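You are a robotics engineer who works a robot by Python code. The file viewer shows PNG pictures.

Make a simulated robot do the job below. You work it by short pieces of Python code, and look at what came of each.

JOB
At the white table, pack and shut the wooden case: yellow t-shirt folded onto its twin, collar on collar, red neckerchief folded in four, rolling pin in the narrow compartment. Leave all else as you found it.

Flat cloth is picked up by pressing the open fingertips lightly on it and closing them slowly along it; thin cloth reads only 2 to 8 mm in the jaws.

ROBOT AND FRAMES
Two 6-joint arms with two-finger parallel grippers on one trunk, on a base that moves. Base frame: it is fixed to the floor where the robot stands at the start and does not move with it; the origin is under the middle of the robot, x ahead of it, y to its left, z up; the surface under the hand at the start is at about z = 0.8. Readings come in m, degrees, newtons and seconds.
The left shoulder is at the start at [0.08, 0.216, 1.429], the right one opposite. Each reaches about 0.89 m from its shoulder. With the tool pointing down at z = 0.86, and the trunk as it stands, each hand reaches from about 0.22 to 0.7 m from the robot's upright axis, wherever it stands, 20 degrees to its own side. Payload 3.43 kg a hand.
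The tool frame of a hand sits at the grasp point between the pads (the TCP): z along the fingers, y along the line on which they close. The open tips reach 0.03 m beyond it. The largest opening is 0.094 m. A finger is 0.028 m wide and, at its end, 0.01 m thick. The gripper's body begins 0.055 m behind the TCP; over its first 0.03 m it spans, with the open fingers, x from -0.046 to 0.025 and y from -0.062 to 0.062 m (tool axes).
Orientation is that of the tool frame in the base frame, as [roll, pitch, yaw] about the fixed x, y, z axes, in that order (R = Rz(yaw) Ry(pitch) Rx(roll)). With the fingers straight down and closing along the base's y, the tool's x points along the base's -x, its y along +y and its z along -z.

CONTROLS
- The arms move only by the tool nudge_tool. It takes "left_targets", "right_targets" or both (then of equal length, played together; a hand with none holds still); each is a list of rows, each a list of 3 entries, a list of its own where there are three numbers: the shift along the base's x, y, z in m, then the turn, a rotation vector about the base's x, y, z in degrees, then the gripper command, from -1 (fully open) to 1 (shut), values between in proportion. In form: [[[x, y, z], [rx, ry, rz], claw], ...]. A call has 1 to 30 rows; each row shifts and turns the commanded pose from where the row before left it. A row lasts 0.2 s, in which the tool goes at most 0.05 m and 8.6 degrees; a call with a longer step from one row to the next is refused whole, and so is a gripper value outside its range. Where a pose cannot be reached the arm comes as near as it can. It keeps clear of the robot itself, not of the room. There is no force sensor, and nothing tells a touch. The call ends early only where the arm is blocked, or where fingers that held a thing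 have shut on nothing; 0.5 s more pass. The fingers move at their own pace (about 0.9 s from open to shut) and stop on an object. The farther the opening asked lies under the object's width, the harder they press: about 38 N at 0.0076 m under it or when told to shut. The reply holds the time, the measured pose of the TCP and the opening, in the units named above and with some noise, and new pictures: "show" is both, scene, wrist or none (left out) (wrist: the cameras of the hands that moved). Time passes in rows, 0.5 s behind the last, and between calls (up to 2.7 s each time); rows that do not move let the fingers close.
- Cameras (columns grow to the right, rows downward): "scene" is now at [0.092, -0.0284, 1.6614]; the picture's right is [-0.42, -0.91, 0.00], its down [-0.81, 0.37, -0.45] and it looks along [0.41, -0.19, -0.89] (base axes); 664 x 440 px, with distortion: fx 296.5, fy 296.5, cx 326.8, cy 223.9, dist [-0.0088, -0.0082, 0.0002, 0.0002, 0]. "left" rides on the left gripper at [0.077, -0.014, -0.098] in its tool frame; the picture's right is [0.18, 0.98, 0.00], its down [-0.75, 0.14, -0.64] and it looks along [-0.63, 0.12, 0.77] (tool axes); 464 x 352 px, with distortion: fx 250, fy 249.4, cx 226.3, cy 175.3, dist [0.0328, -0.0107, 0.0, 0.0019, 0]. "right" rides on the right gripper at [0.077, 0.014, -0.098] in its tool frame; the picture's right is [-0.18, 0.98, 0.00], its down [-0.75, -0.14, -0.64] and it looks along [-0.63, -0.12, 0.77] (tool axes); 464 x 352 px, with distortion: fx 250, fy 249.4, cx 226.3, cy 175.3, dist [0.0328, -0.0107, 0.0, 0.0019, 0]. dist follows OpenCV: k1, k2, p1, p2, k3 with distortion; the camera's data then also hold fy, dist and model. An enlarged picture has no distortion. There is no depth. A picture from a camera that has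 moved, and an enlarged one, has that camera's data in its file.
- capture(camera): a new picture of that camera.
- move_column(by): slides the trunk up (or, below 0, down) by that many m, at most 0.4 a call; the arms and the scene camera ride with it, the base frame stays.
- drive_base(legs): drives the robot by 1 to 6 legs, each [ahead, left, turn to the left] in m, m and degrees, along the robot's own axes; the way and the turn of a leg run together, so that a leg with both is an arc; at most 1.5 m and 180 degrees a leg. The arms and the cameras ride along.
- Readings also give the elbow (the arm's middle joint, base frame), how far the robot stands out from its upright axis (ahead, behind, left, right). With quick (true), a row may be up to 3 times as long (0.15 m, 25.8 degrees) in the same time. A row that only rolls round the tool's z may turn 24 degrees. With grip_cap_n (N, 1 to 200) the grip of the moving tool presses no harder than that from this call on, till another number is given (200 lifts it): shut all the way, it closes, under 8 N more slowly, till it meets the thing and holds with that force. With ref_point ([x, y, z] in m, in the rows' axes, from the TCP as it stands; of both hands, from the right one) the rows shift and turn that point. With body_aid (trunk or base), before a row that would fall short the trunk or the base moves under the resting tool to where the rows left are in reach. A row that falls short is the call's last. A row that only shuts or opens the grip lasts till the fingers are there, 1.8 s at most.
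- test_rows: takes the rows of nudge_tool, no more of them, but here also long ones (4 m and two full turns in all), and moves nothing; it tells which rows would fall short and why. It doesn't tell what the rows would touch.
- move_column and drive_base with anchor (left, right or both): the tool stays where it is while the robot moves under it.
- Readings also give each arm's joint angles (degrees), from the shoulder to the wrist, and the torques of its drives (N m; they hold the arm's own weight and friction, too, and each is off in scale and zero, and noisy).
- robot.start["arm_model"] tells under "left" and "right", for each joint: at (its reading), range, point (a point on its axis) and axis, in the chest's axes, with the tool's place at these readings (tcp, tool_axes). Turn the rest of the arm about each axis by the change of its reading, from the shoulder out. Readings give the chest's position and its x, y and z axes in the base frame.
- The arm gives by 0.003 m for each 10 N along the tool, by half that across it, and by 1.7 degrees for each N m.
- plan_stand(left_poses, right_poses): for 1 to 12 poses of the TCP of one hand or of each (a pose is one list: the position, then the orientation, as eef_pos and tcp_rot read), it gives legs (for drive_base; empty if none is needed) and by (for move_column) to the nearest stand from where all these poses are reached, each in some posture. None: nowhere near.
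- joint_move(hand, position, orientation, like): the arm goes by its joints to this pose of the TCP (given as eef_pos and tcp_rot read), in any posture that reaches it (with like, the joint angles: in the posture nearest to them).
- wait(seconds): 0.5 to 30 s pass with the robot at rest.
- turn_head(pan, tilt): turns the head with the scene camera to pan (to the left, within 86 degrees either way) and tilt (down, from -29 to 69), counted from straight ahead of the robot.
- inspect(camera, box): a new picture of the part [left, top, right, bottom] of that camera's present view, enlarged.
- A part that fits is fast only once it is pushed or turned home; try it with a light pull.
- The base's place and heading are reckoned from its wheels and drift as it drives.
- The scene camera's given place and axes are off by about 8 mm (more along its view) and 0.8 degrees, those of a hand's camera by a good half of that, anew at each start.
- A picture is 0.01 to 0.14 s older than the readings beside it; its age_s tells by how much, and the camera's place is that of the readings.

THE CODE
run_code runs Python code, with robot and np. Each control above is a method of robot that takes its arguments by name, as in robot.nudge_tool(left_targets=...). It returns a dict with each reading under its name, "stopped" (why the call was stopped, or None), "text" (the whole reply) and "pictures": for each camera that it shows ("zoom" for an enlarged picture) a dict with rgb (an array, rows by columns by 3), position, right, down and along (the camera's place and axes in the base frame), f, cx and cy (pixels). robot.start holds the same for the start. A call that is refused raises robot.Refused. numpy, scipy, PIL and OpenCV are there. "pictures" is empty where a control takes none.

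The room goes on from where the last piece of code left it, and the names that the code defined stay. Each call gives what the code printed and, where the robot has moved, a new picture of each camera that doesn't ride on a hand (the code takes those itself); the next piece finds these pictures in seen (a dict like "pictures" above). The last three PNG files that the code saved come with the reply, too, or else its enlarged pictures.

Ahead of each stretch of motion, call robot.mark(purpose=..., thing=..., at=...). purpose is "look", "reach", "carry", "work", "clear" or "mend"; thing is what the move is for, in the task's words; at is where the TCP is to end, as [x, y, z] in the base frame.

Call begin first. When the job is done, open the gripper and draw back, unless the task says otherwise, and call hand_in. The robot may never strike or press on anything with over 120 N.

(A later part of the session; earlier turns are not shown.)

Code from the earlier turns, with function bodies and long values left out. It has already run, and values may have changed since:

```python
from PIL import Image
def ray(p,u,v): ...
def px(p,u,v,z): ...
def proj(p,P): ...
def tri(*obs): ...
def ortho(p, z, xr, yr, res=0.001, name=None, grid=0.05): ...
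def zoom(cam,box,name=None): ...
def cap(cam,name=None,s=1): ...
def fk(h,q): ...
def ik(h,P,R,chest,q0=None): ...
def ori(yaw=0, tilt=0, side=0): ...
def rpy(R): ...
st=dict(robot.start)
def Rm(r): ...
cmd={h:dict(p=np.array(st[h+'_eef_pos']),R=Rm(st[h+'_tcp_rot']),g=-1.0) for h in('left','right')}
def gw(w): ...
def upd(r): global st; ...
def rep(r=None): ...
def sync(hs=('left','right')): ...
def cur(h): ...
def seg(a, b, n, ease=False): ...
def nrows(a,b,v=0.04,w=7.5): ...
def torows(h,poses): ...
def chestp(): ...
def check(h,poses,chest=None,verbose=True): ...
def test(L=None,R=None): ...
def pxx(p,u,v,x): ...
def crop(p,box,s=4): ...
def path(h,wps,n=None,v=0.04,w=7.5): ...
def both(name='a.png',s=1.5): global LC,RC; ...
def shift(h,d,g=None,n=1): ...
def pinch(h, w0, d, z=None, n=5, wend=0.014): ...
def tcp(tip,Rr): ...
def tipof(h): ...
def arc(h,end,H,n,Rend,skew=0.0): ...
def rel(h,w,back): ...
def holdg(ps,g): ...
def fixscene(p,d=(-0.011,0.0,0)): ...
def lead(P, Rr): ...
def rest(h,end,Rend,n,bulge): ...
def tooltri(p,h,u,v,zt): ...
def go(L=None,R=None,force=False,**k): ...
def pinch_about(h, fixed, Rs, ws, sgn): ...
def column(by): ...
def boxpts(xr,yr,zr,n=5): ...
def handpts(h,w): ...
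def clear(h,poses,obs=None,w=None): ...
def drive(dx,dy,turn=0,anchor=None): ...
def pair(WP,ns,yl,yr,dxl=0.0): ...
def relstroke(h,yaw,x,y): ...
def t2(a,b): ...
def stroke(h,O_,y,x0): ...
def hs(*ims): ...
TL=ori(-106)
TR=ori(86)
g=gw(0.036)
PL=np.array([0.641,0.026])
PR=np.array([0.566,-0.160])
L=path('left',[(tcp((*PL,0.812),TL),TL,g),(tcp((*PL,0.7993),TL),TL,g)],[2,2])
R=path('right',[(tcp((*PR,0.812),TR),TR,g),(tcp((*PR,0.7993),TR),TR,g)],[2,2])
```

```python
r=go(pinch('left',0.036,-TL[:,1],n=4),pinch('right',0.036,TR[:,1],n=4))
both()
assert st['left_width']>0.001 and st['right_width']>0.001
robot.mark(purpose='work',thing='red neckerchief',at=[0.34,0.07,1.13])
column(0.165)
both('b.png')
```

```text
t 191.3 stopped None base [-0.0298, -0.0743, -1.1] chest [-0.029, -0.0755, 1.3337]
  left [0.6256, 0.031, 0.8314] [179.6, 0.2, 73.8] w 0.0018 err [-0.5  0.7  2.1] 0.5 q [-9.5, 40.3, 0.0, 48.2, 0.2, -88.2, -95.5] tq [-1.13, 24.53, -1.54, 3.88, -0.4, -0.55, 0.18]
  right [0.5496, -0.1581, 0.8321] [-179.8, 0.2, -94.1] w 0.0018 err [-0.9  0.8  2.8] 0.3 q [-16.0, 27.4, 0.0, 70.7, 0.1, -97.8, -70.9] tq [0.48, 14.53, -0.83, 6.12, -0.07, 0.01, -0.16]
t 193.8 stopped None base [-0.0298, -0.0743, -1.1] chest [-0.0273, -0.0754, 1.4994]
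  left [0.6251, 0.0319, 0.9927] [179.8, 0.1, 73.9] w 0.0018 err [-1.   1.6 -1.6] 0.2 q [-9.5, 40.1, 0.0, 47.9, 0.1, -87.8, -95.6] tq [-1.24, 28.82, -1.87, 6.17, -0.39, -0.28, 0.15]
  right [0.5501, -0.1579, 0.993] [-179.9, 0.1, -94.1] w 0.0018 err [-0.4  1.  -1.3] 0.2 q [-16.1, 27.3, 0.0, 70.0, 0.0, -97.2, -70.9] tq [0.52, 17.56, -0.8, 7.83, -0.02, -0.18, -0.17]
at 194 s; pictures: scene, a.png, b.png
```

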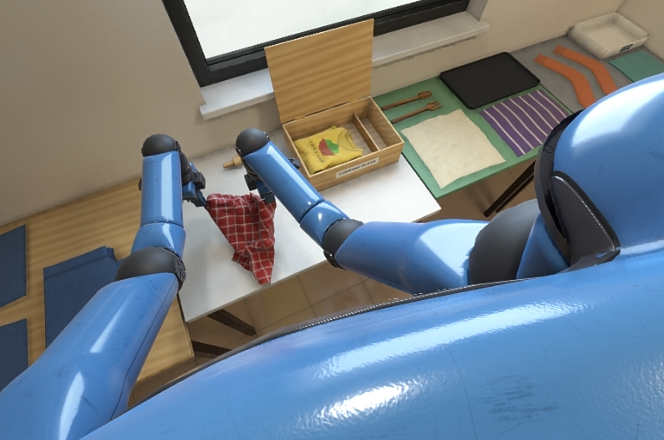

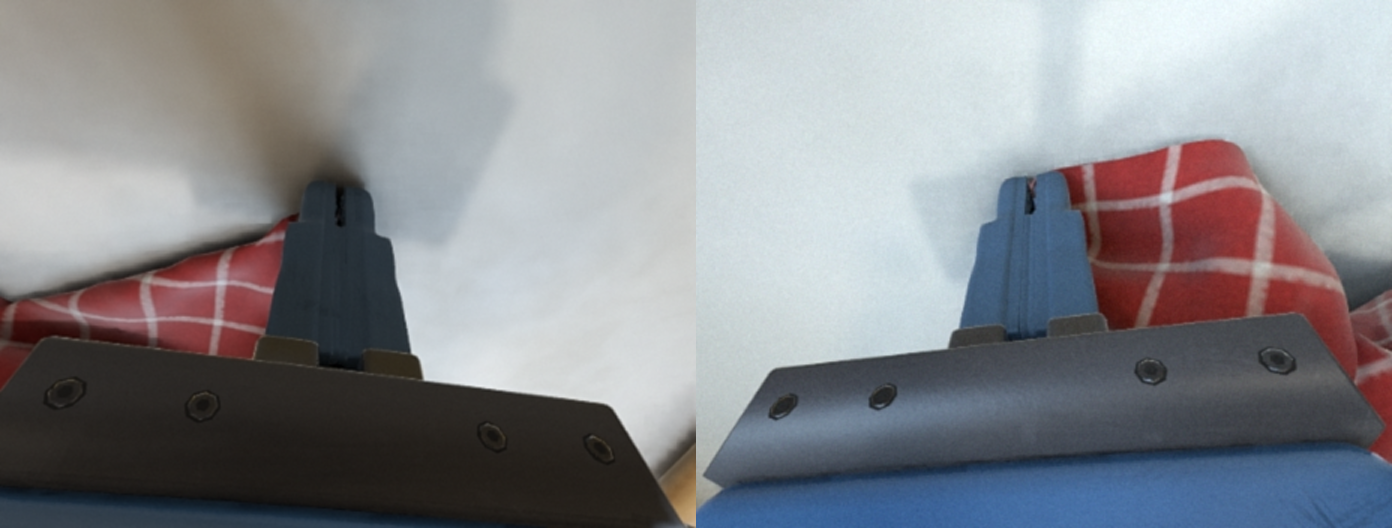

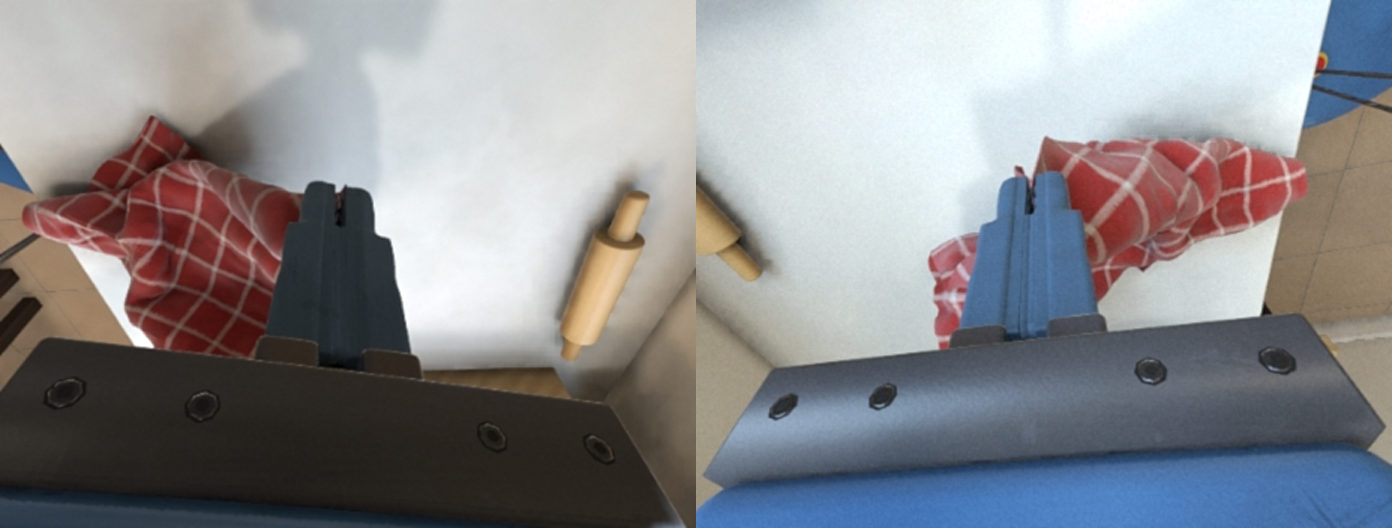

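```python
yl,yr=0.070,-0.229
L=path('left',[(tcp((0.55,0.055,1.06),ori(-97,25)),ori(-97,25),1.0),(tcp((0.46,yl,1.135),ori(-90,45)),ori(-90,45),1.0),(tcp((0.365,yl,1.11),ori(-90,52)),ori(-90,52),1.0)],[4,4,4])
R=path('right',[(tcp((0.515,-0.205,1.06),ori(88,25)),ori(88,25),1.0),(tcp((0.46,yr,1.135),ori(90,45)),ori(90,45),1.0),(tcp((0.365,yr,1.11),ori(90,52)),ori(90,52),1.0)],[4,4,4])
r=go(L,R)
both()
Z=zoom('scene',[190,190,340,340],'b.png')
```

```text
t 197.0 stopped None base [-0.0298, -0.0743, -1.1] chest [-0.0269, -0.0754, 1.4994]
  left [0.3406, 0.0714, 1.1277] [128.2, 0.1, 90.1] w 0.0018 err [-0.8  1.4 -0.8] 0.2 q [-27.6, -33.7, 0.0, 144.4, -24.7, -64.7, -60.0] tq [-0.5, 0.17, -1.66, 6.6, -0.91, 0.38, 0.13]
  right [0.3411, -0.2279, 1.1286] [-128.1, 0.2, -90.1] w 0.0018 err [-0.3  1.1  0.1] 0.2 q [-27.3, -32.4, 0.0, 143.9, -22.7, -64.4, -62.6] tq [0.78, 0.22, -0.8, 8.07, -0.35, 0.77, -0.21]
at 198 s; pictures: scene, a.png, b.png
```

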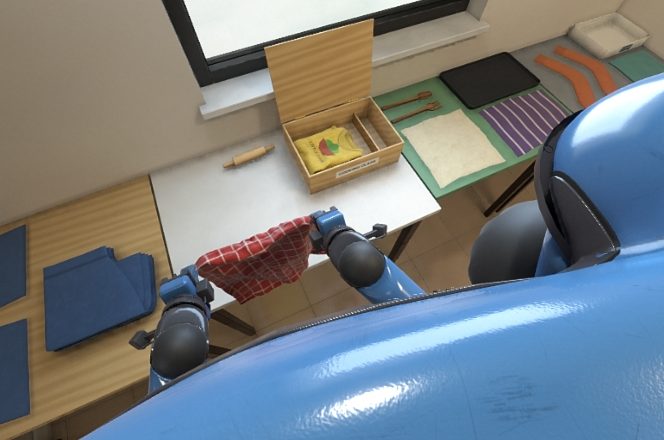

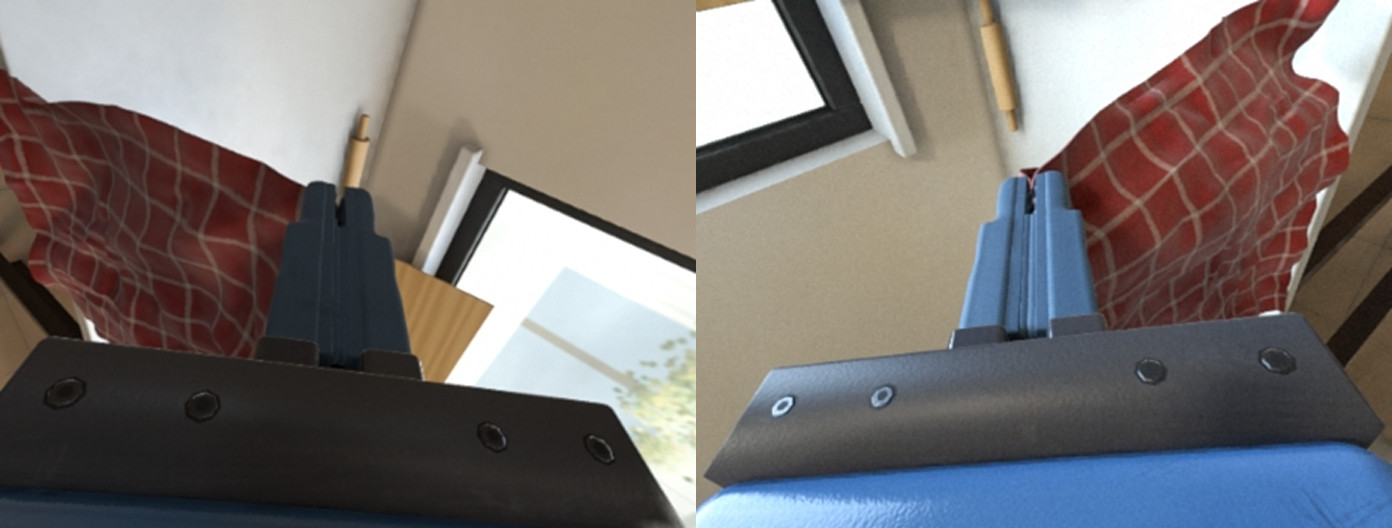

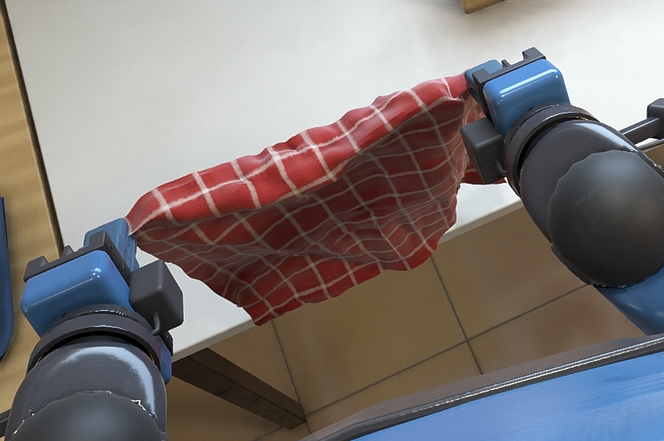

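```python
Zf=fixscene(Z)
for u_,v_ in [(257,325),(410,270),(458,215),(462,182),(500,183)]: print((u_,v_),px(Zf,u_,v_,0.82).round(3))
print('edge',px(Zf,480,218,0.801),px(Zf,230,329,0.801))
for u_,v_ in [(1338,3),(1292,68),(1346,150),(1225,17)]: print(px(RC,(u_-696)/1.5,v_/1.5,0.82).round(3))
for x,t in((0.33,58),(0.31,62),(0.30,68)):
    L,R=pair([(x,0,1.105,t)],[3],yl,yr);test(L,R)
```

```text
(257, 325) [0.349 0.048 0.82 ]
(410, 270) [ 0.333 -0.118  0.82 ]
(458, 215) [ 0.367 -0.19   0.82 ]
(462, 182) [ 0.401 -0.21   0.82 ]
(500, 183) [ 0.381 -0.248  0.82 ]
edge [ 0.35995965 -0.21229578  0.801     ] [0.36327442 0.07840422 0.801     ]
[ 0.384 -0.233  0.82 ]
[ 0.404 -0.19   0.82 ]
[ 0.35  -0.132  0.82 ]
[ 0.466 -0.227  0.82 ]
every row is in reach
every row is in reach
every row is in reach
at 200 s; pictures: scene
```

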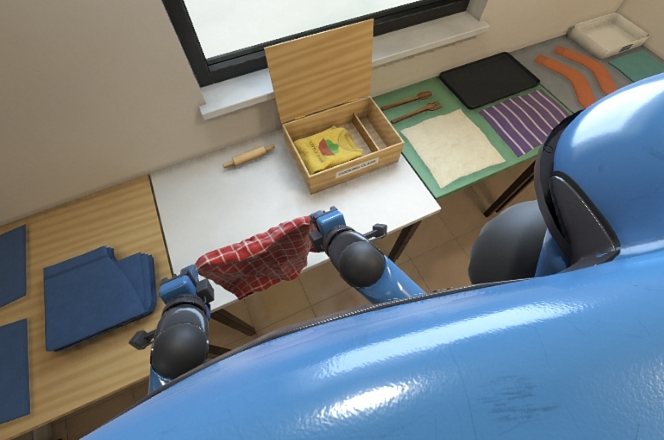

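```python
robot.mark(purpose='work',thing='red neckerchief',at=[0.715,0.07,0.88])
L,R=pair([(0.305,0,1.10,63)],[3],yl,yr)
r=go(L,R)
column(-0.10)
L,R=pair([(0.34,0,0.93,48),(0.42,0,0.875,38),(0.55,0,0.862,32),(0.725,0,0.865,32)],[3,3,4,6],yl,yr)
print(min(clear('right',R)))
assert min(clear('right',R))[0]>8
r=go(L,R)
both()
Z=zoom('scene',[140,130,380,320],'b.png')
ortho(fixscene(Z),0.805,(0.34,0.8),(-0.32,0.2),res=0.0006,name='c.png');
```

```text
t 201.2 stopped None base [-0.0294, -0.0743, -1.1] chest [-0.0272, -0.0756, 1.4994]
  left [0.2774, 0.0712, 1.1123] [117.0, 0.0, 89.9] w 0.0018 err [-0.9  1.2 -1.3] 0.1 q [-59.4, -47.4, 0.0, 140.2, -58.5, -65.4, -17.1] tq [-0.4, -4.46, -1.13, 6.59, -1.31, -0.05, 0.21]
  right [0.2776, -0.2279, 1.1136] [-116.9, -0.2, -90.1] w 0.0018 err [-0.7  1.1 -0. ] 0.2 q [-55.8, -46.9, 0.0, 140.3, -56.6, -61.0, -21.1] tq [0.86, -3.55, -0.85, 8.41, -0.88, 0.29, -0.21]
t 203.1 stopped None base [-0.0297, -0.0743, -1.1] chest [-0.0279, -0.0755, 1.3988]
  left [0.2768, 0.0713, 1.013] [117.0, 0.0, 89.9] w 0.0018 err [-1.5  1.3 -0.6] 0.1 q [-59.3, -47.4, 0.0, 140.5, -58.4, -65.4, -17.3] tq [-1.32, -4.49, -1.54, 6.02, -1.53, 0.03, 0.13]
  right [0.2771, -0.2284, 1.0137] [-116.9, -0.2, -90.1] w 0.0018 err [-1.2  0.6  0.1] 0.2 q [-55.5, -47.0, 0.0, 140.4, -56.4, -60.7, -21.4] tq [0.3, -3.42, -0.77, 7.95, -1.07, 0.44, -0.14]
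(32, 0)
t 207.6 stopped None base [-0.0297, -0.0743, -1.1] chest [-0.0268, -0.0755, 1.3989]
  left [0.7081, 0.0712, 0.8888] [148.0, 0.1, 90.0] w 0.0018 err [-1.   1.2 -1.6] 0.1 q [-6.0, 33.6, 0.0, 53.2, -4.5, -55.0, -81.3] tq [-1.32, 27.78, -2.21, 5.88, -0.39, 0.15, 0.22]
  right [0.7093, -0.2278, 0.8898] [-147.8, -0.1, -90.1] w 0.0018 err [ 0.2  1.2 -0.6] 0.2 q [-7.8, 35.6, 0.0, 49.8, -4.6, -53.4, -81.5] tq [0.25, 20.0, -0.87, 7.84, -0.15, 0.67, -0.14]
at 208 s; pictures: scene, a.png, b.png, c.png
```

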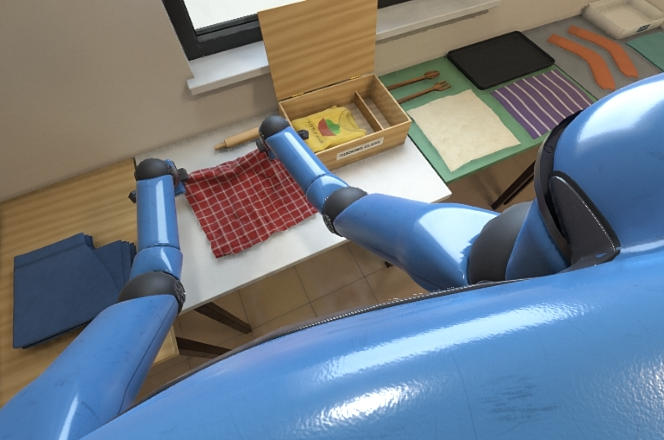

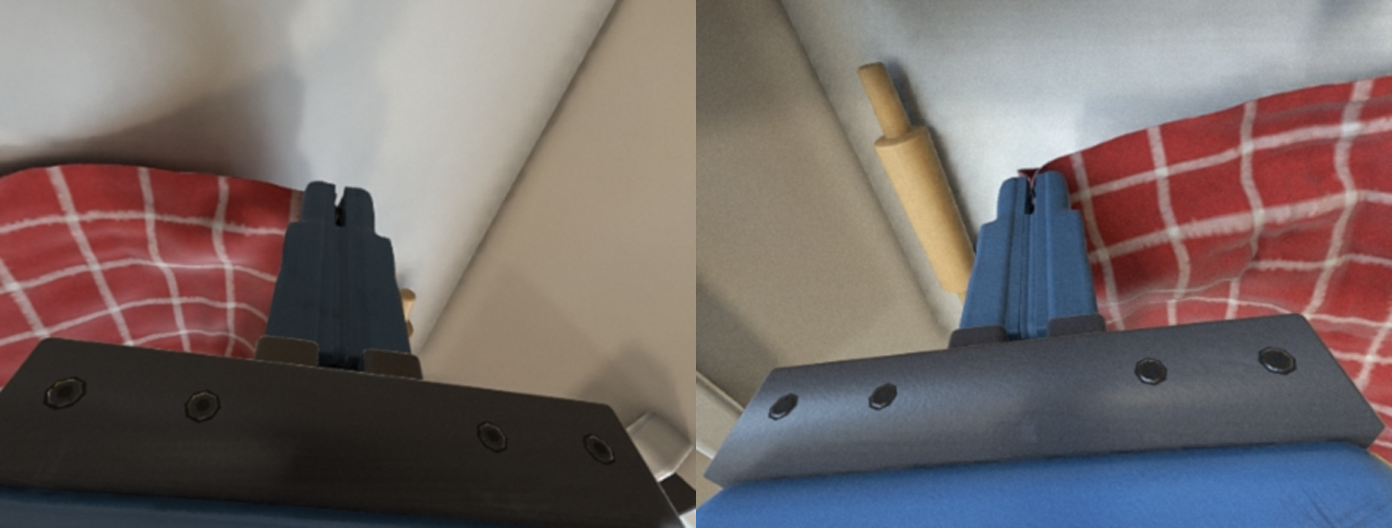

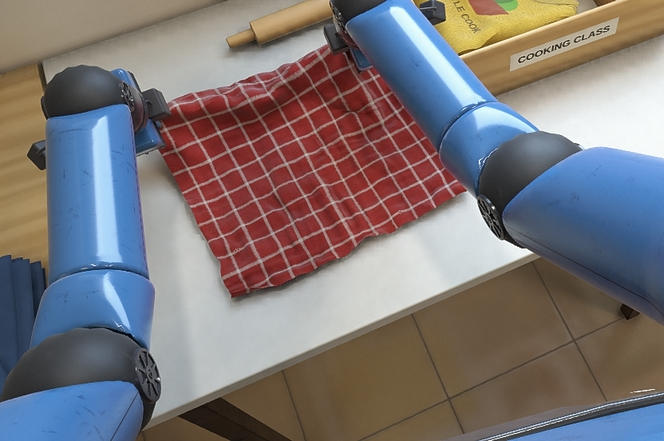

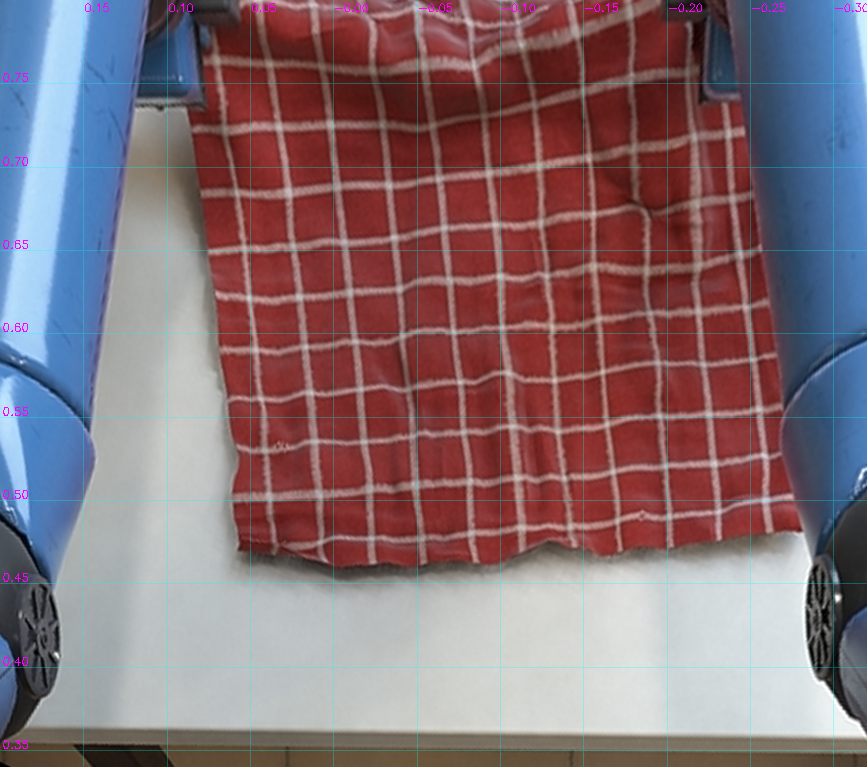

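```python
def pair2(WP,ns,yaw=0):
    L=path('left',[(tcp((xl,yl_,z),ori(-90+yaw,t)),ori(-90+yaw,t),1.0) for xl,yl_,xr,yr_,z,t in WP],ns)
    R=path('right',[(tcp((xr,yr_,z),ori(90+yaw,t)),ori(90+yaw,t),1.0) for xl,yl_,xr,yr_,z,t in WP],ns)
    return L,R
L,R=pair2([(0.68,0.067,0.69,-0.232,0.905,37),(0.615,0.060,0.635,-0.238,0.922,42),(0.55,0.053,0.575,-0.245,0.903,45),(0.51,0.048,0.535,-0.25,0.866,45),(0.495,0.046,0.52,-0.252,0.846,45)],[3,3,3,2,2],4)
print(min(clear('right',R)));assert min(clear('right',R))[0]>8
robot.mark(purpose='work',thing='red neckerchief',at=[0.46,0.046,0.845])
r=go(L,R)
both()
Z=zoom('scene',[170,170,360,310],'b.png')
Image.fromarray(hs(ortho(LC,0.806,(0.40,0.66),(-0.08,0.12),res=0.0004,grid=0.02),ortho(RC,0.806,(0.40,0.66),(-0.33,-0.13),res=0.0004,grid=0.02))).save('c.png')
```

```text
(43, 0)
t 210.8 stopped None base [-0.0297, -0.0743, -1.1] chest [-0.028, -0.0754, 1.3989]
  left [0.4726, 0.0474, 0.8657] [135.0, 3.0, 92.8] w 0.0018 err [-1.2  1.4 -1.5] 0.2 q [-17.4, -11.0, 0.0, 103.0, -17.0, -49.7, -61.5] tq [-1.48, 10.81, -1.3, 5.82, -0.65, 0.29, 0.16]
  right [0.498, -0.2507, 0.8669] [-135.3, -2.8, -87.1] w 0.0018 err [-0.8  1.3 -0.3] 0.2 q [-8.9, -7.5, 0.0, 100.1, -7.3, -48.3, -83.6] tq [0.08, 7.29, -0.86, 8.11, -0.25, 0.73, -0.15]
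at 211 s; pictures: scene, a.png, b.png, c.png
```

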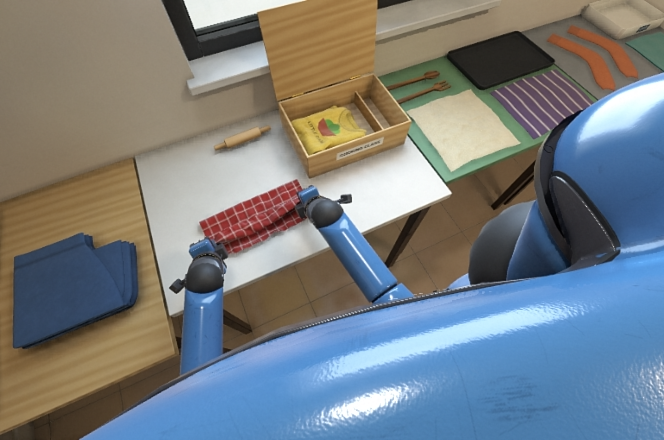

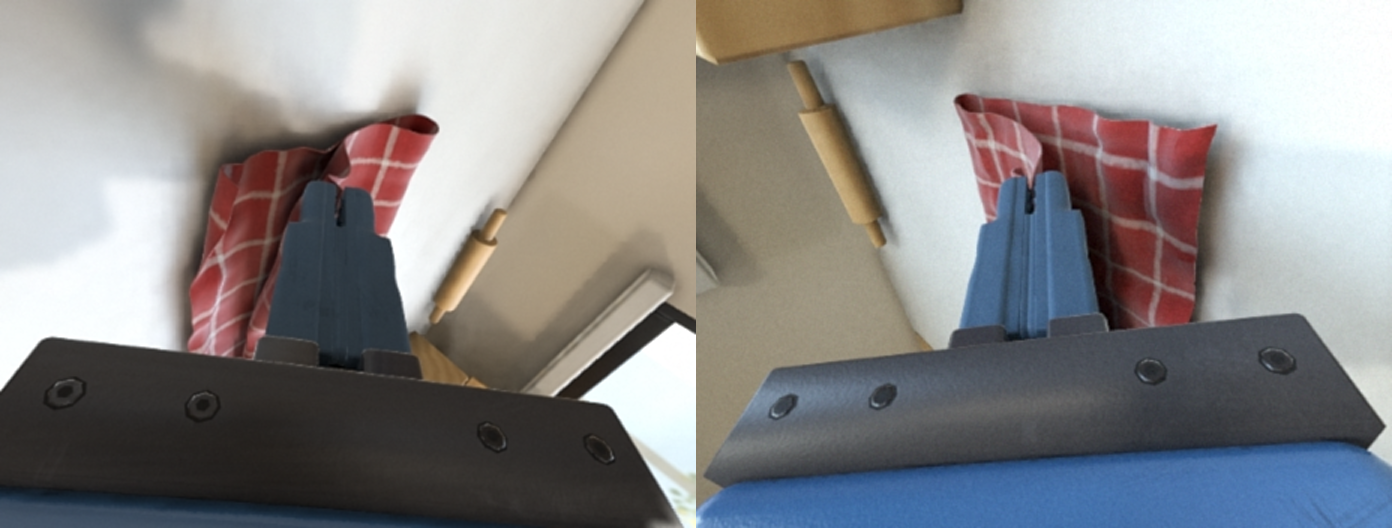

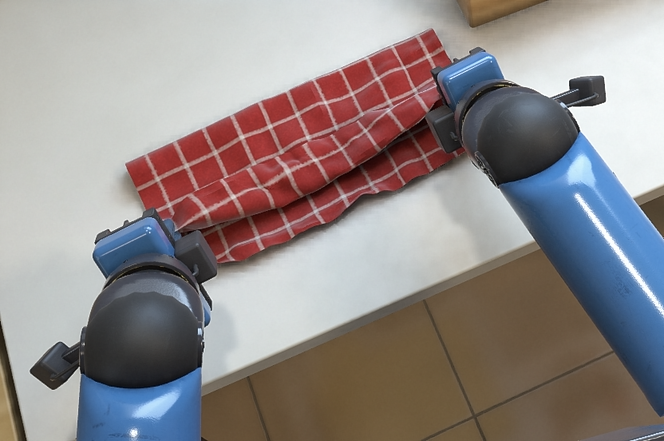

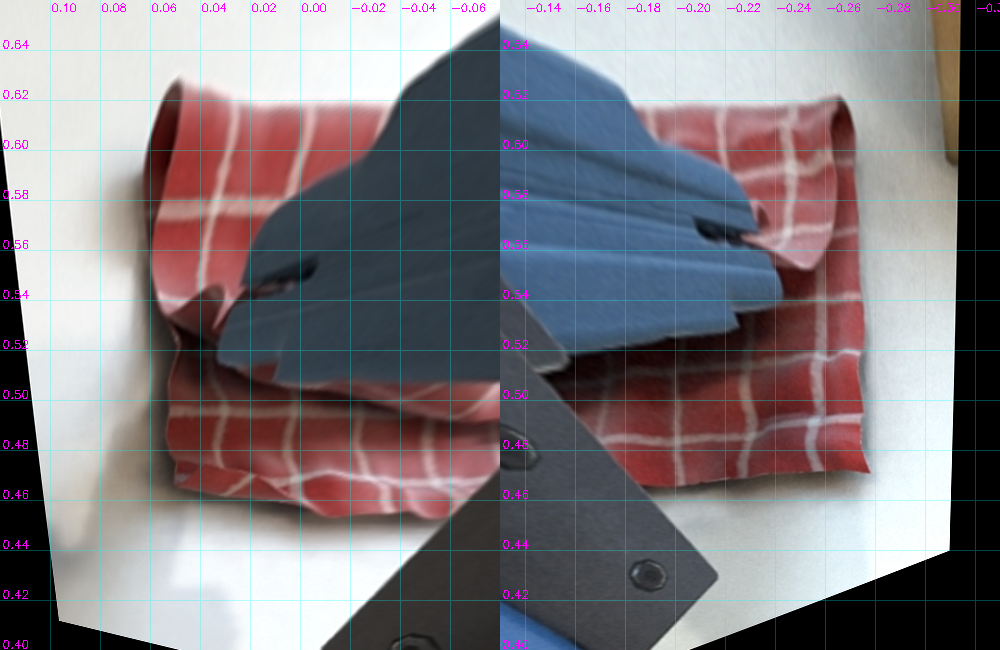

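```python
def place_stroke(h,yaw,x,y,dy):
    a=ori(yaw,40)
    P=path(h,[(tcp((x,y,0.824),a),a,1.0)],[3])
    b=ori(yaw,32)
    P+=[(tcp((x+0.001,y,0.826),b),b,gw(0.024))]
    c=ori(yaw,-9);G=gw(0.05)
    P+=seg(P[-1],(tcp((x+0.018,y+dy,0.838),c),c,G),6)
    P+=seg(P[-1],(tcp((x+0.018,y+dy,0.8145),c),c,G),2)
    P+=seg(P[-1],(tcp((x-0.03,y+dy,0.8145),c),c,G),4)
    P+=seg(P[-1],(tcp((x-0.065,y+dy,0.819),c),c,G),3)
    d=ori(yaw,2)
    P+=seg(P[-1],(tcp((x-0.07,y+dy,0.875),d),d,G),2)
    return P
L=place_stroke('left',-86,0.484,0.044,-0.02);R=place_stroke('right',94,0.508,-0.256,0.02)
robot.mark(purpose='work',thing='red neckerchief',at=L[-1][0].tolist())
r=go(L,R)
both()
Z=zoom('scene',[180,170,340,290],'b.png')
ortho(fixscene(Z),0.808,(0.40,0.68),(-0.32,0.1),res=0.0004,grid=0.02,name='c.png');
```

```text
t 216.3 stopped None base [-0.0298, -0.0743, -1.1] chest [-0.0284, -0.0753, 1.3989]
  left [0.4113, 0.0258, 0.9041] [178.1, 0.0, 93.9] w 0.0497 err [-1.7  1.8 -0.9] 0.2 q [-17.0, 2.8, 0.0, 106.5, -0.8, -107.6, -68.4] tq [-1.04, 14.17, -1.55, 5.27, -0.24, -0.3, 0.17]
  right [0.4351, -0.2346, 0.9063] [-177.9, 0.0, -86.1] w 0.0504 err [-1.9  1.4  1.3] 0.2 q [-9.6, 5.6, 0.0, 103.6, -0.1, -107.1, -85.4] tq [0.02, 10.44, -0.82, 7.67, -0.06, -0.07, -0.12]
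at 216 s; pictures: scene, a.png, b.png, c.png
```

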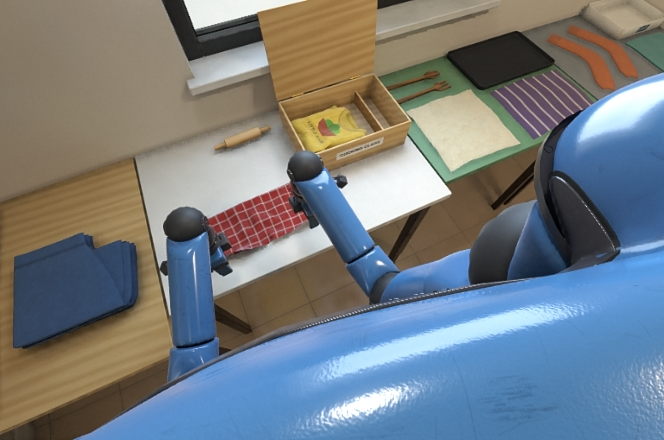

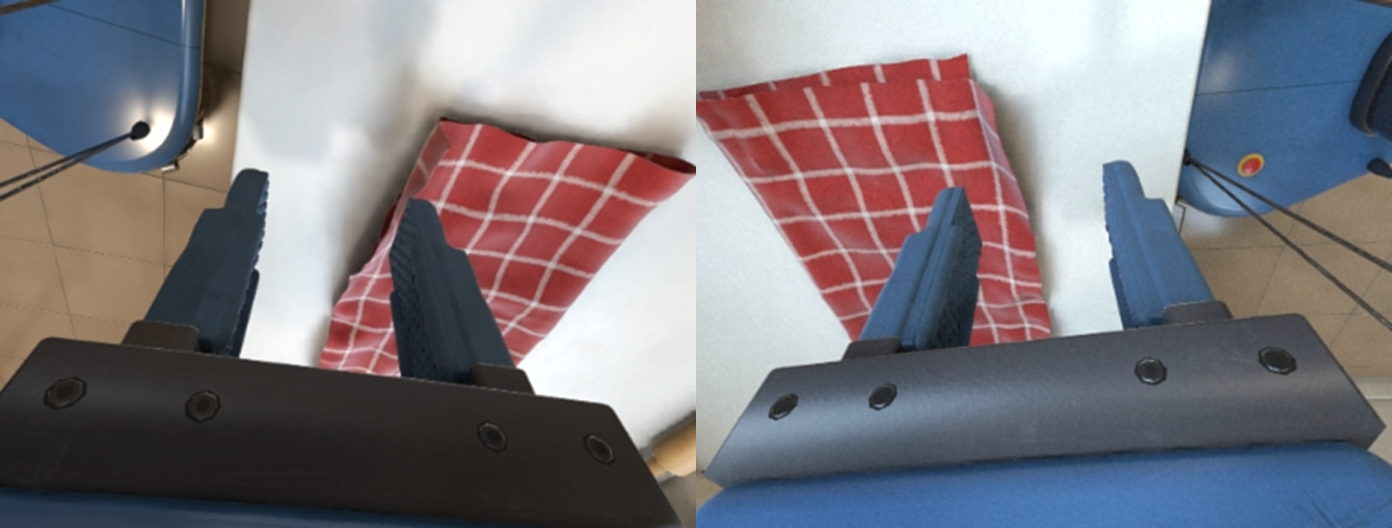

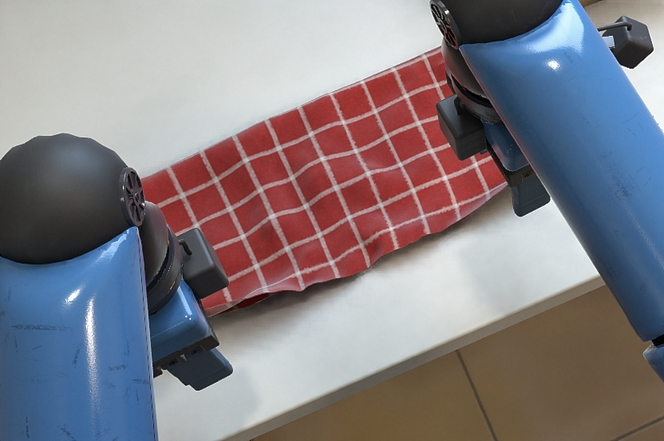

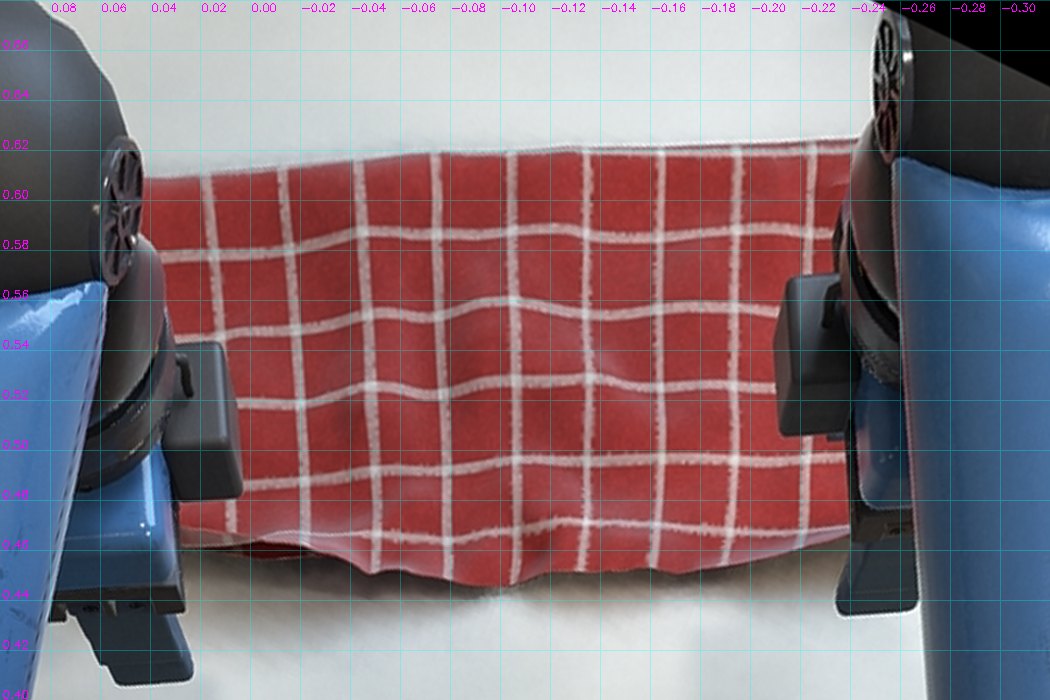

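```python
TN=ori(3,27);TF=ori(3,0);g=gw(0.04)
chn=np.array([0.102,-0.181,1.355])
for nm,h,P,O_ in [('start','left',(0.472,0.036,0.807),TN),('start','right',(0.592,0.042,0.802),TF),('mid','left',(0.478,-0.10,0.91),TN),('mid','right',(0.598,-0.10,0.91),TF),('mid','right',(0.598,-0.10,0.91),ori(3,8)),('end','left',(0.484,-0.235,0.825),TN),('end','right',(0.602,-0.235,0.825),TF),('stroke','left',(0.484,-0.28,0.825),ori(3,27,-15))]:
    print(nm,h,ik(h,tcp(P,O_),O_,chn,[0,10,0,90,0,-90,0]))
d=np.array([0.13,-0.106,0])
L=holdg(path('left',[(tcp(np.array([0.472,0.036,0.895])-d,TN),TN,g)],[13]),g)
R=holdg(path('right',[(tcp((0.47,-0.10,0.895),ori(60,0)),ori(60,0),g),(tcp(np.array([0.592,0.042,0.895])-d,TF),TF,g)],[5,8]),g)
t=test(L,R)
```

```text
start left (array([  0.4, -27.8,   0. , 124.3,   0.2, -69.5,   2.6]), 0.0)
start right (array([-46.9,  50.2,   0. ,  25.4,   0. , -75.6,  43.9]), 0.0)
mid left (array([-35.4, -15.7,   0. , 135. , -15.3, -96.5,  33.6]), 0.0)
mid right (array([ -35.5,   28.3,    0. ,   84.8,    0. , -113.2,   32.5]), 0.0)
mid right (array([ -37.7,   24.2,    0. ,   91.2,   -5.1, -109. ,   32.8]), 0.0)
end left (array([-54.1,  -3.2,   0. , 107.6, -21.6, -87.9,  54.7]), 0.0)
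end right (array([ -21. ,   15.7,    0. ,   88.8,    0. , -104.5,   18. ]), 0.0)
stroke left (array([-53.1,  -4.5,   0. , 107.7, -13.4, -75.6,  59.9]), 0.0)
every row is in reach
at 216 s; pictures: scene
```

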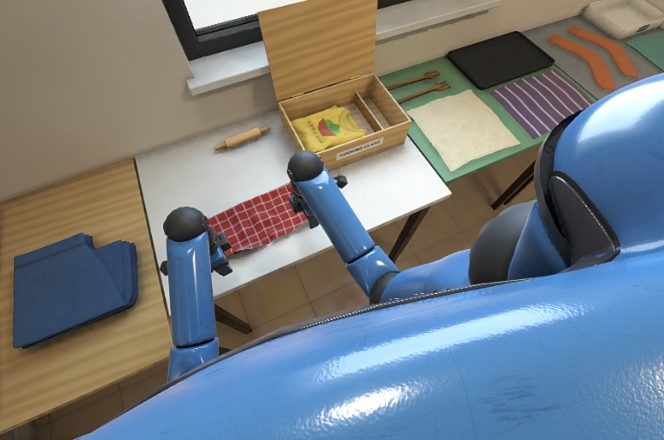

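```python
from scipy.spatial import cKDTree
def gap(L,R):
    out=[]
    for a,b in zip(L,R):
        A=handpts('left',max((1-a[2])/2*0.094,0.005))@a[1].T+a[0];Bp=handpts('right',max((1-b[2])/2*0.094,0.005))@b[1].T+b[0]
        out.append(round(cKDTree(A).query(Bp)[0].min()*1000))
    return out
gp=gap(L,R);print(gp)
assert min(gp)>=15
robot.mark(purpose='reach',thing='red neckerchief',at=[0.592,0.042,0.832])
r=go(L,R)
drive(0.13,-0.106)
column(-0.045)
sync()
for h in cmd: cmd[h]['g']=g
both()
Image.fromarray(hs(ortho(LC,0.808,(0.42,0.66),(-0.04,0.12),res=0.0003,grid=0.02),ortho(RC,0.808,(0.42,0.66),(-0.04,0.12),res=0.0003,grid=0.02))).save('c.png')
```

```text
[135, 112, 95, 85, 80, 72, 63, 50, 42, 19, 13, 14, 24]
Traceback (most recent call last):
  File "code96", line 10, in <module>
    assert min(gp)>=15
           ^^^^^^^^^^^
AssertionError
at 216 s; pictures: none, as the robot has not moved
```

```python
L=holdg(path('left',[(tcp(np.array([0.472,0.036,0.895])-d,TN),TN,g)],[12]),g);L+=[L[-1]]*2
R=holdg(path('right',[(tcp((0.485,-0.10,0.895),ori(55,0)),ori(55,0),g),(tcp((0.478,0.08,0.895),ori(12,0)),ori(12,0),g),(tcp(np.array([0.592,0.042,0.895])-d,TF),TF,g)],[5,6,3]),g)
gp=gap(L,R);print(gp)
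assert min(gp)>=15
robot.mark(purpose='reach',thing='red neckerchief',at=[0.592,0.042,0.832])
r=go(L,R)
drive(0.13,-0.106)
column(-0.045)
sync()
for h in cmd: cmd[h]['g']=g
both()
Image.fromarray(hs(ortho(LC,0.808,(0.42,0.66),(-0.04,0.12),res=0.0003,grid=0.02),ortho(RC,0.808,(0.42,0.66),(-0.04,0.12),res=0.0003,grid=0.02))).save('c.png')
```

```text
[135, 114, 101, 96, 96, 93, 78, 68, 53, 34, 31, 29, 26, 24]
t 220.1 stopped None base [-0.0297, -0.0742, -1.1] chest [-0.0279, -0.075, 1.3989]
  left [0.3278, 0.1435, 0.9207] [-178.5, 27.1, -176.9] w 0.0403 err [-0.6  1.5 -1. ] 0.3 q [2.6, -28.2, 0.0, 132.3, 0.8, -77.0, 1.2] tq [-1.2, 2.13, -1.41, 6.38, -0.14, 0.17, 0.1]
  right [0.4607, 0.1493, 0.9243] [-179.8, 0.1, -177.2] w 0.0403 err [-1.3  1.3 -0.7] 0.3 q [-48.1, 46.4, 0.0, 41.8, -0.2, -88.3, 44.2] tq [0.64, 21.76, -0.79, 7.49, 0.03, -0.04, -0.19]
t 222.0 stopped None base [0.103, -0.1793, -1.2] chest [0.0992, -0.178, 1.3989]
  left [0.4559, 0.0397, 0.9212] [-178.4, 27.2, -176.9] w 0.0403 err [0. 0. 0.] 0.0 q [2.6, -28.2, 0.0, 132.3, 0.8, -77.0, 1.2] tq [-0.96, 1.7, -2.03, 6.71, -0.16, 0.24, 0.07]
  right [0.5888, 0.0457, 0.9253] [-179.8, 0.3, -177.2] w 0.0403 err [0. 0. 0.] 0.0 q [-48.1, 46.4, 0.0, 41.9, -0.2, -88.3, 44.2] tq [0.68, 21.33, -0.82, 7.61, -0.13, -0.06, -0.12]
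t 223.2 stopped None base [0.1031, -0.1794, -1.2] chest [0.1012, -0.1798, 1.3538]
  left [0.4571, 0.039, 0.8759] [-178.5, 27.1, -176.9] w 0.0403 err [ 1.2 -0.7 -0.3] 0.1 q [2.8, -28.2, 0.0, 132.3, 0.9, -76.9, 1.1] tq [-2.03, 1.82, -1.82, 5.91, -0.27, 0.09, 0.19]
  right [0.5902, 0.045, 0.8802] [-179.8, 0.2, -177.2] w 0.0403 err [ 1.4 -0.7 -0.1] 0.1 q [-48.1, 46.5, 0.0, 41.8, -0.2, -88.3, 44.2] tq [0.37, 21.65, -0.85, 7.18, 0.0, 0.03, -0.15]
at 223 s; pictures: scene, a.png, c.png
```

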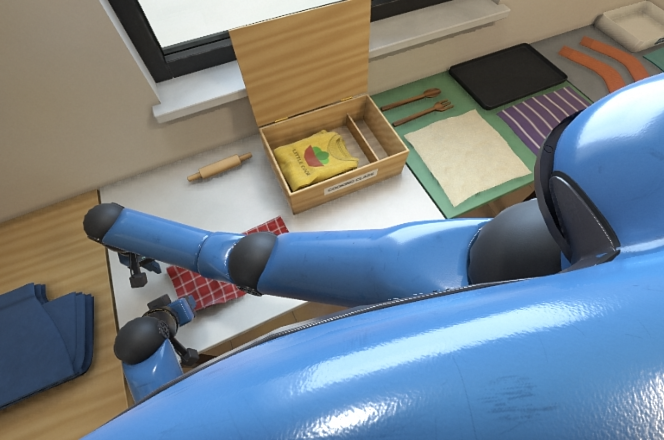

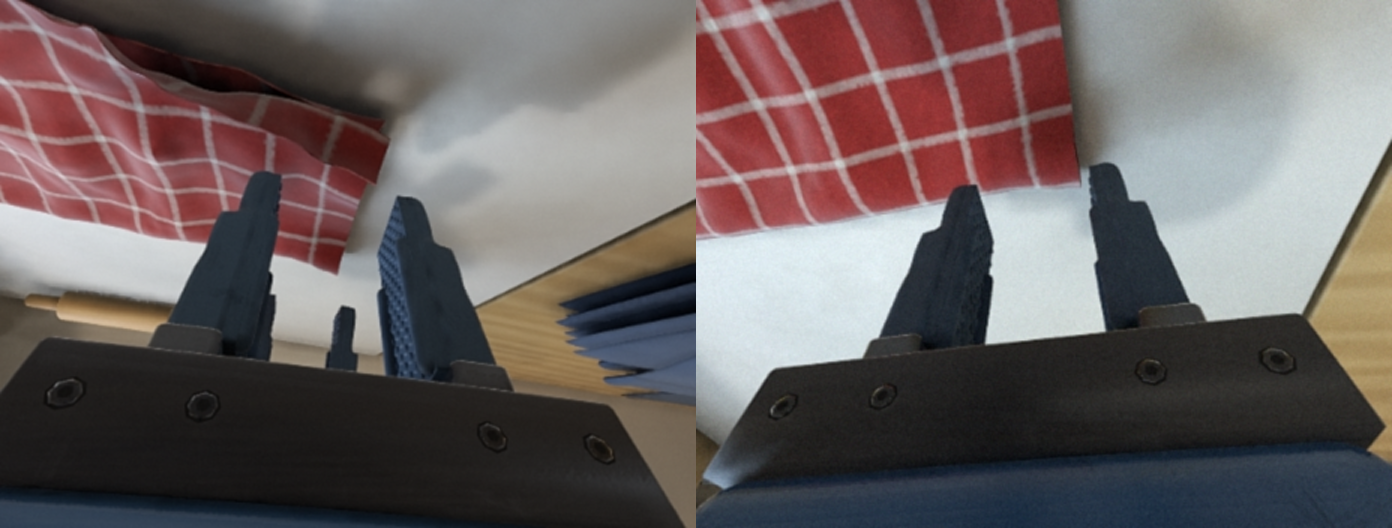

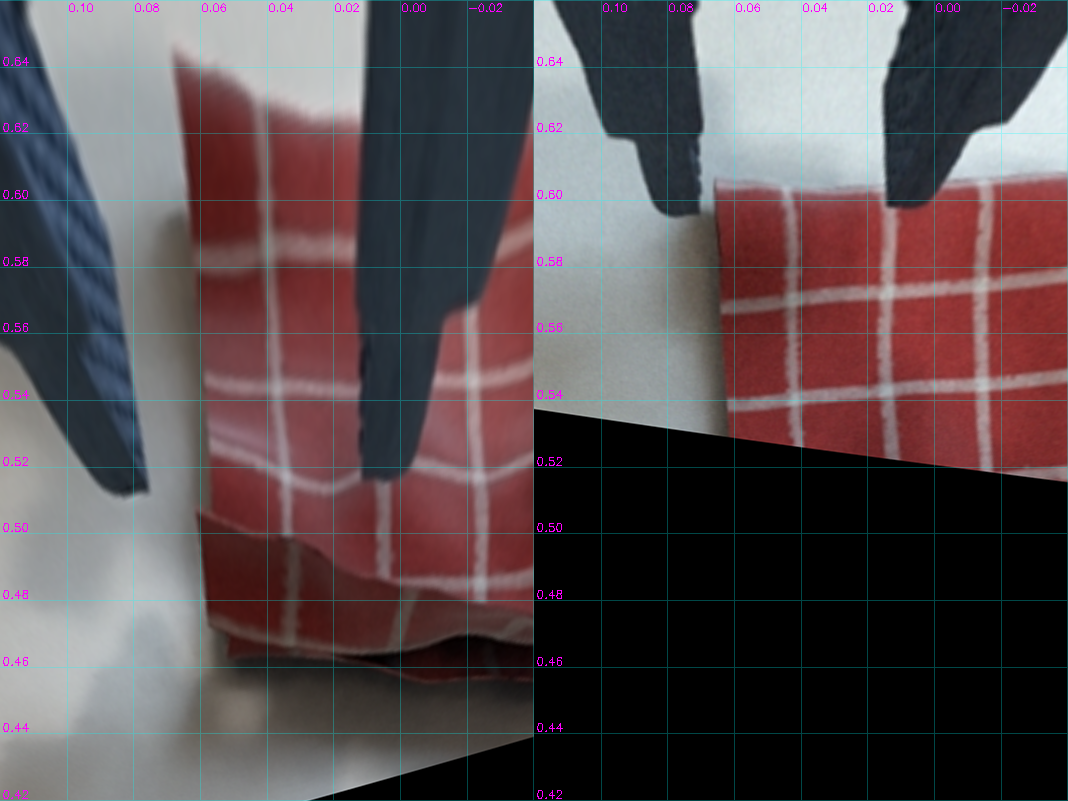

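```python
for tl in (14,17,20,24):
    O_=ori(3,tl);print(tl,gap([(tcp((0.482,0.04,0.805),O_),O_,g),(tcp((0.482,0.04,0.83),O_),O_,g)],[cur('right')]*2))
for tl in (27,32,36):
    O_=ori(3,tl);print(tl,gap([(tcp((0.482,0.022,0.812),O_),O_,1.0)]*2,[(tcp((0.587,0.049,0.802),TF),TF,g),(tcp((0.587,0.031,0.802),TF),TF,1.0)]))
```

```text
14 [1, 4]
17 [6, 3]
20 [12, 8]
24 [23, 13]
27 [7, 7]
32 [15, 14]
36 [21, 20]
at 223 s; pictures: none, as the robot has not moved
```

```python
TN=ori(3,24)
L=path('left',[(tcp((0.476,0.041,0.825),ori(3,26)),ori(3,26),g),(tcp((0.483,0.041,0.813),TN),TN,g),(tcp((0.483,0.041,0.8045),TN),TN,g)],[2,1,2])
print(gap(L,[cur('right')]*5))
robot.mark(purpose='reach',thing='red neckerchief',at=[0.471,0.024,0.832])
r=go(L)
both('b.png')
e=st['left_eef_pos'][2]-cmd['left']['p'][2]
if 0.001<e<0.005:
    r=go(pinch('left',0.04,-TN[:,1],n=5))
    both()
```

```text
[23, 24, 19, 21, 22]
t 224.6 stopped None base [0.103, -0.1793, -1.2] chest [0.1012, -0.18, 1.3539]
  left [0.4714, 0.0409, 0.8337] [-178.4, 24.0, -176.9] w 0.0407 err [ 0.6 -0.1  1.8] 0.4 q [3.4, -24.6, 0.0, 123.3, 1.3, -74.7, 0.4] tq [-0.62, 1.3, -1.28, 4.87, -0.29, -0.14, 0.1]
  right [0.5902, 0.0448, 0.8799] [-179.8, 0.2, -177.2] w 0.0403 err [ 0.  -0.2 -0.3] 0.0 q [-48.1, 46.6, 0.0, 41.7, -0.2, -88.2, 44.2] tq [0.38, 21.59, -0.79, 7.19, -0.02, 0.03, -0.15]
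t 226.2 stopped None base [0.103, -0.1793, -1.2] chest [0.1014, -0.1799, 1.3538]
  left [0.4723, 0.0236, 0.8342] [-178.6, 24.0, -176.8] w 0.0061 err [0.7 0.1 1.9] 0.1 q [-1.8, -24.4, 0.0, 123.4, -1.2, -74.9, 5.9] tq [-1.81, 0.81, -1.39, 5.27, 0.19, -0.37, 0.06]
  right [0.5903, 0.0449, 0.8797] [-179.8, 0.2, -177.2] w 0.0403 err [ 0.1 -0.1 -0.5] 0.0 q [-48.1, 46.6, 0.0, 41.7, -0.2, -88.2, 44.2] tq [0.41, 21.45, -0.82, 7.37, 0.01, -0.05, -0.15]
at 226 s; pictures: scene, b.png, a.png
```

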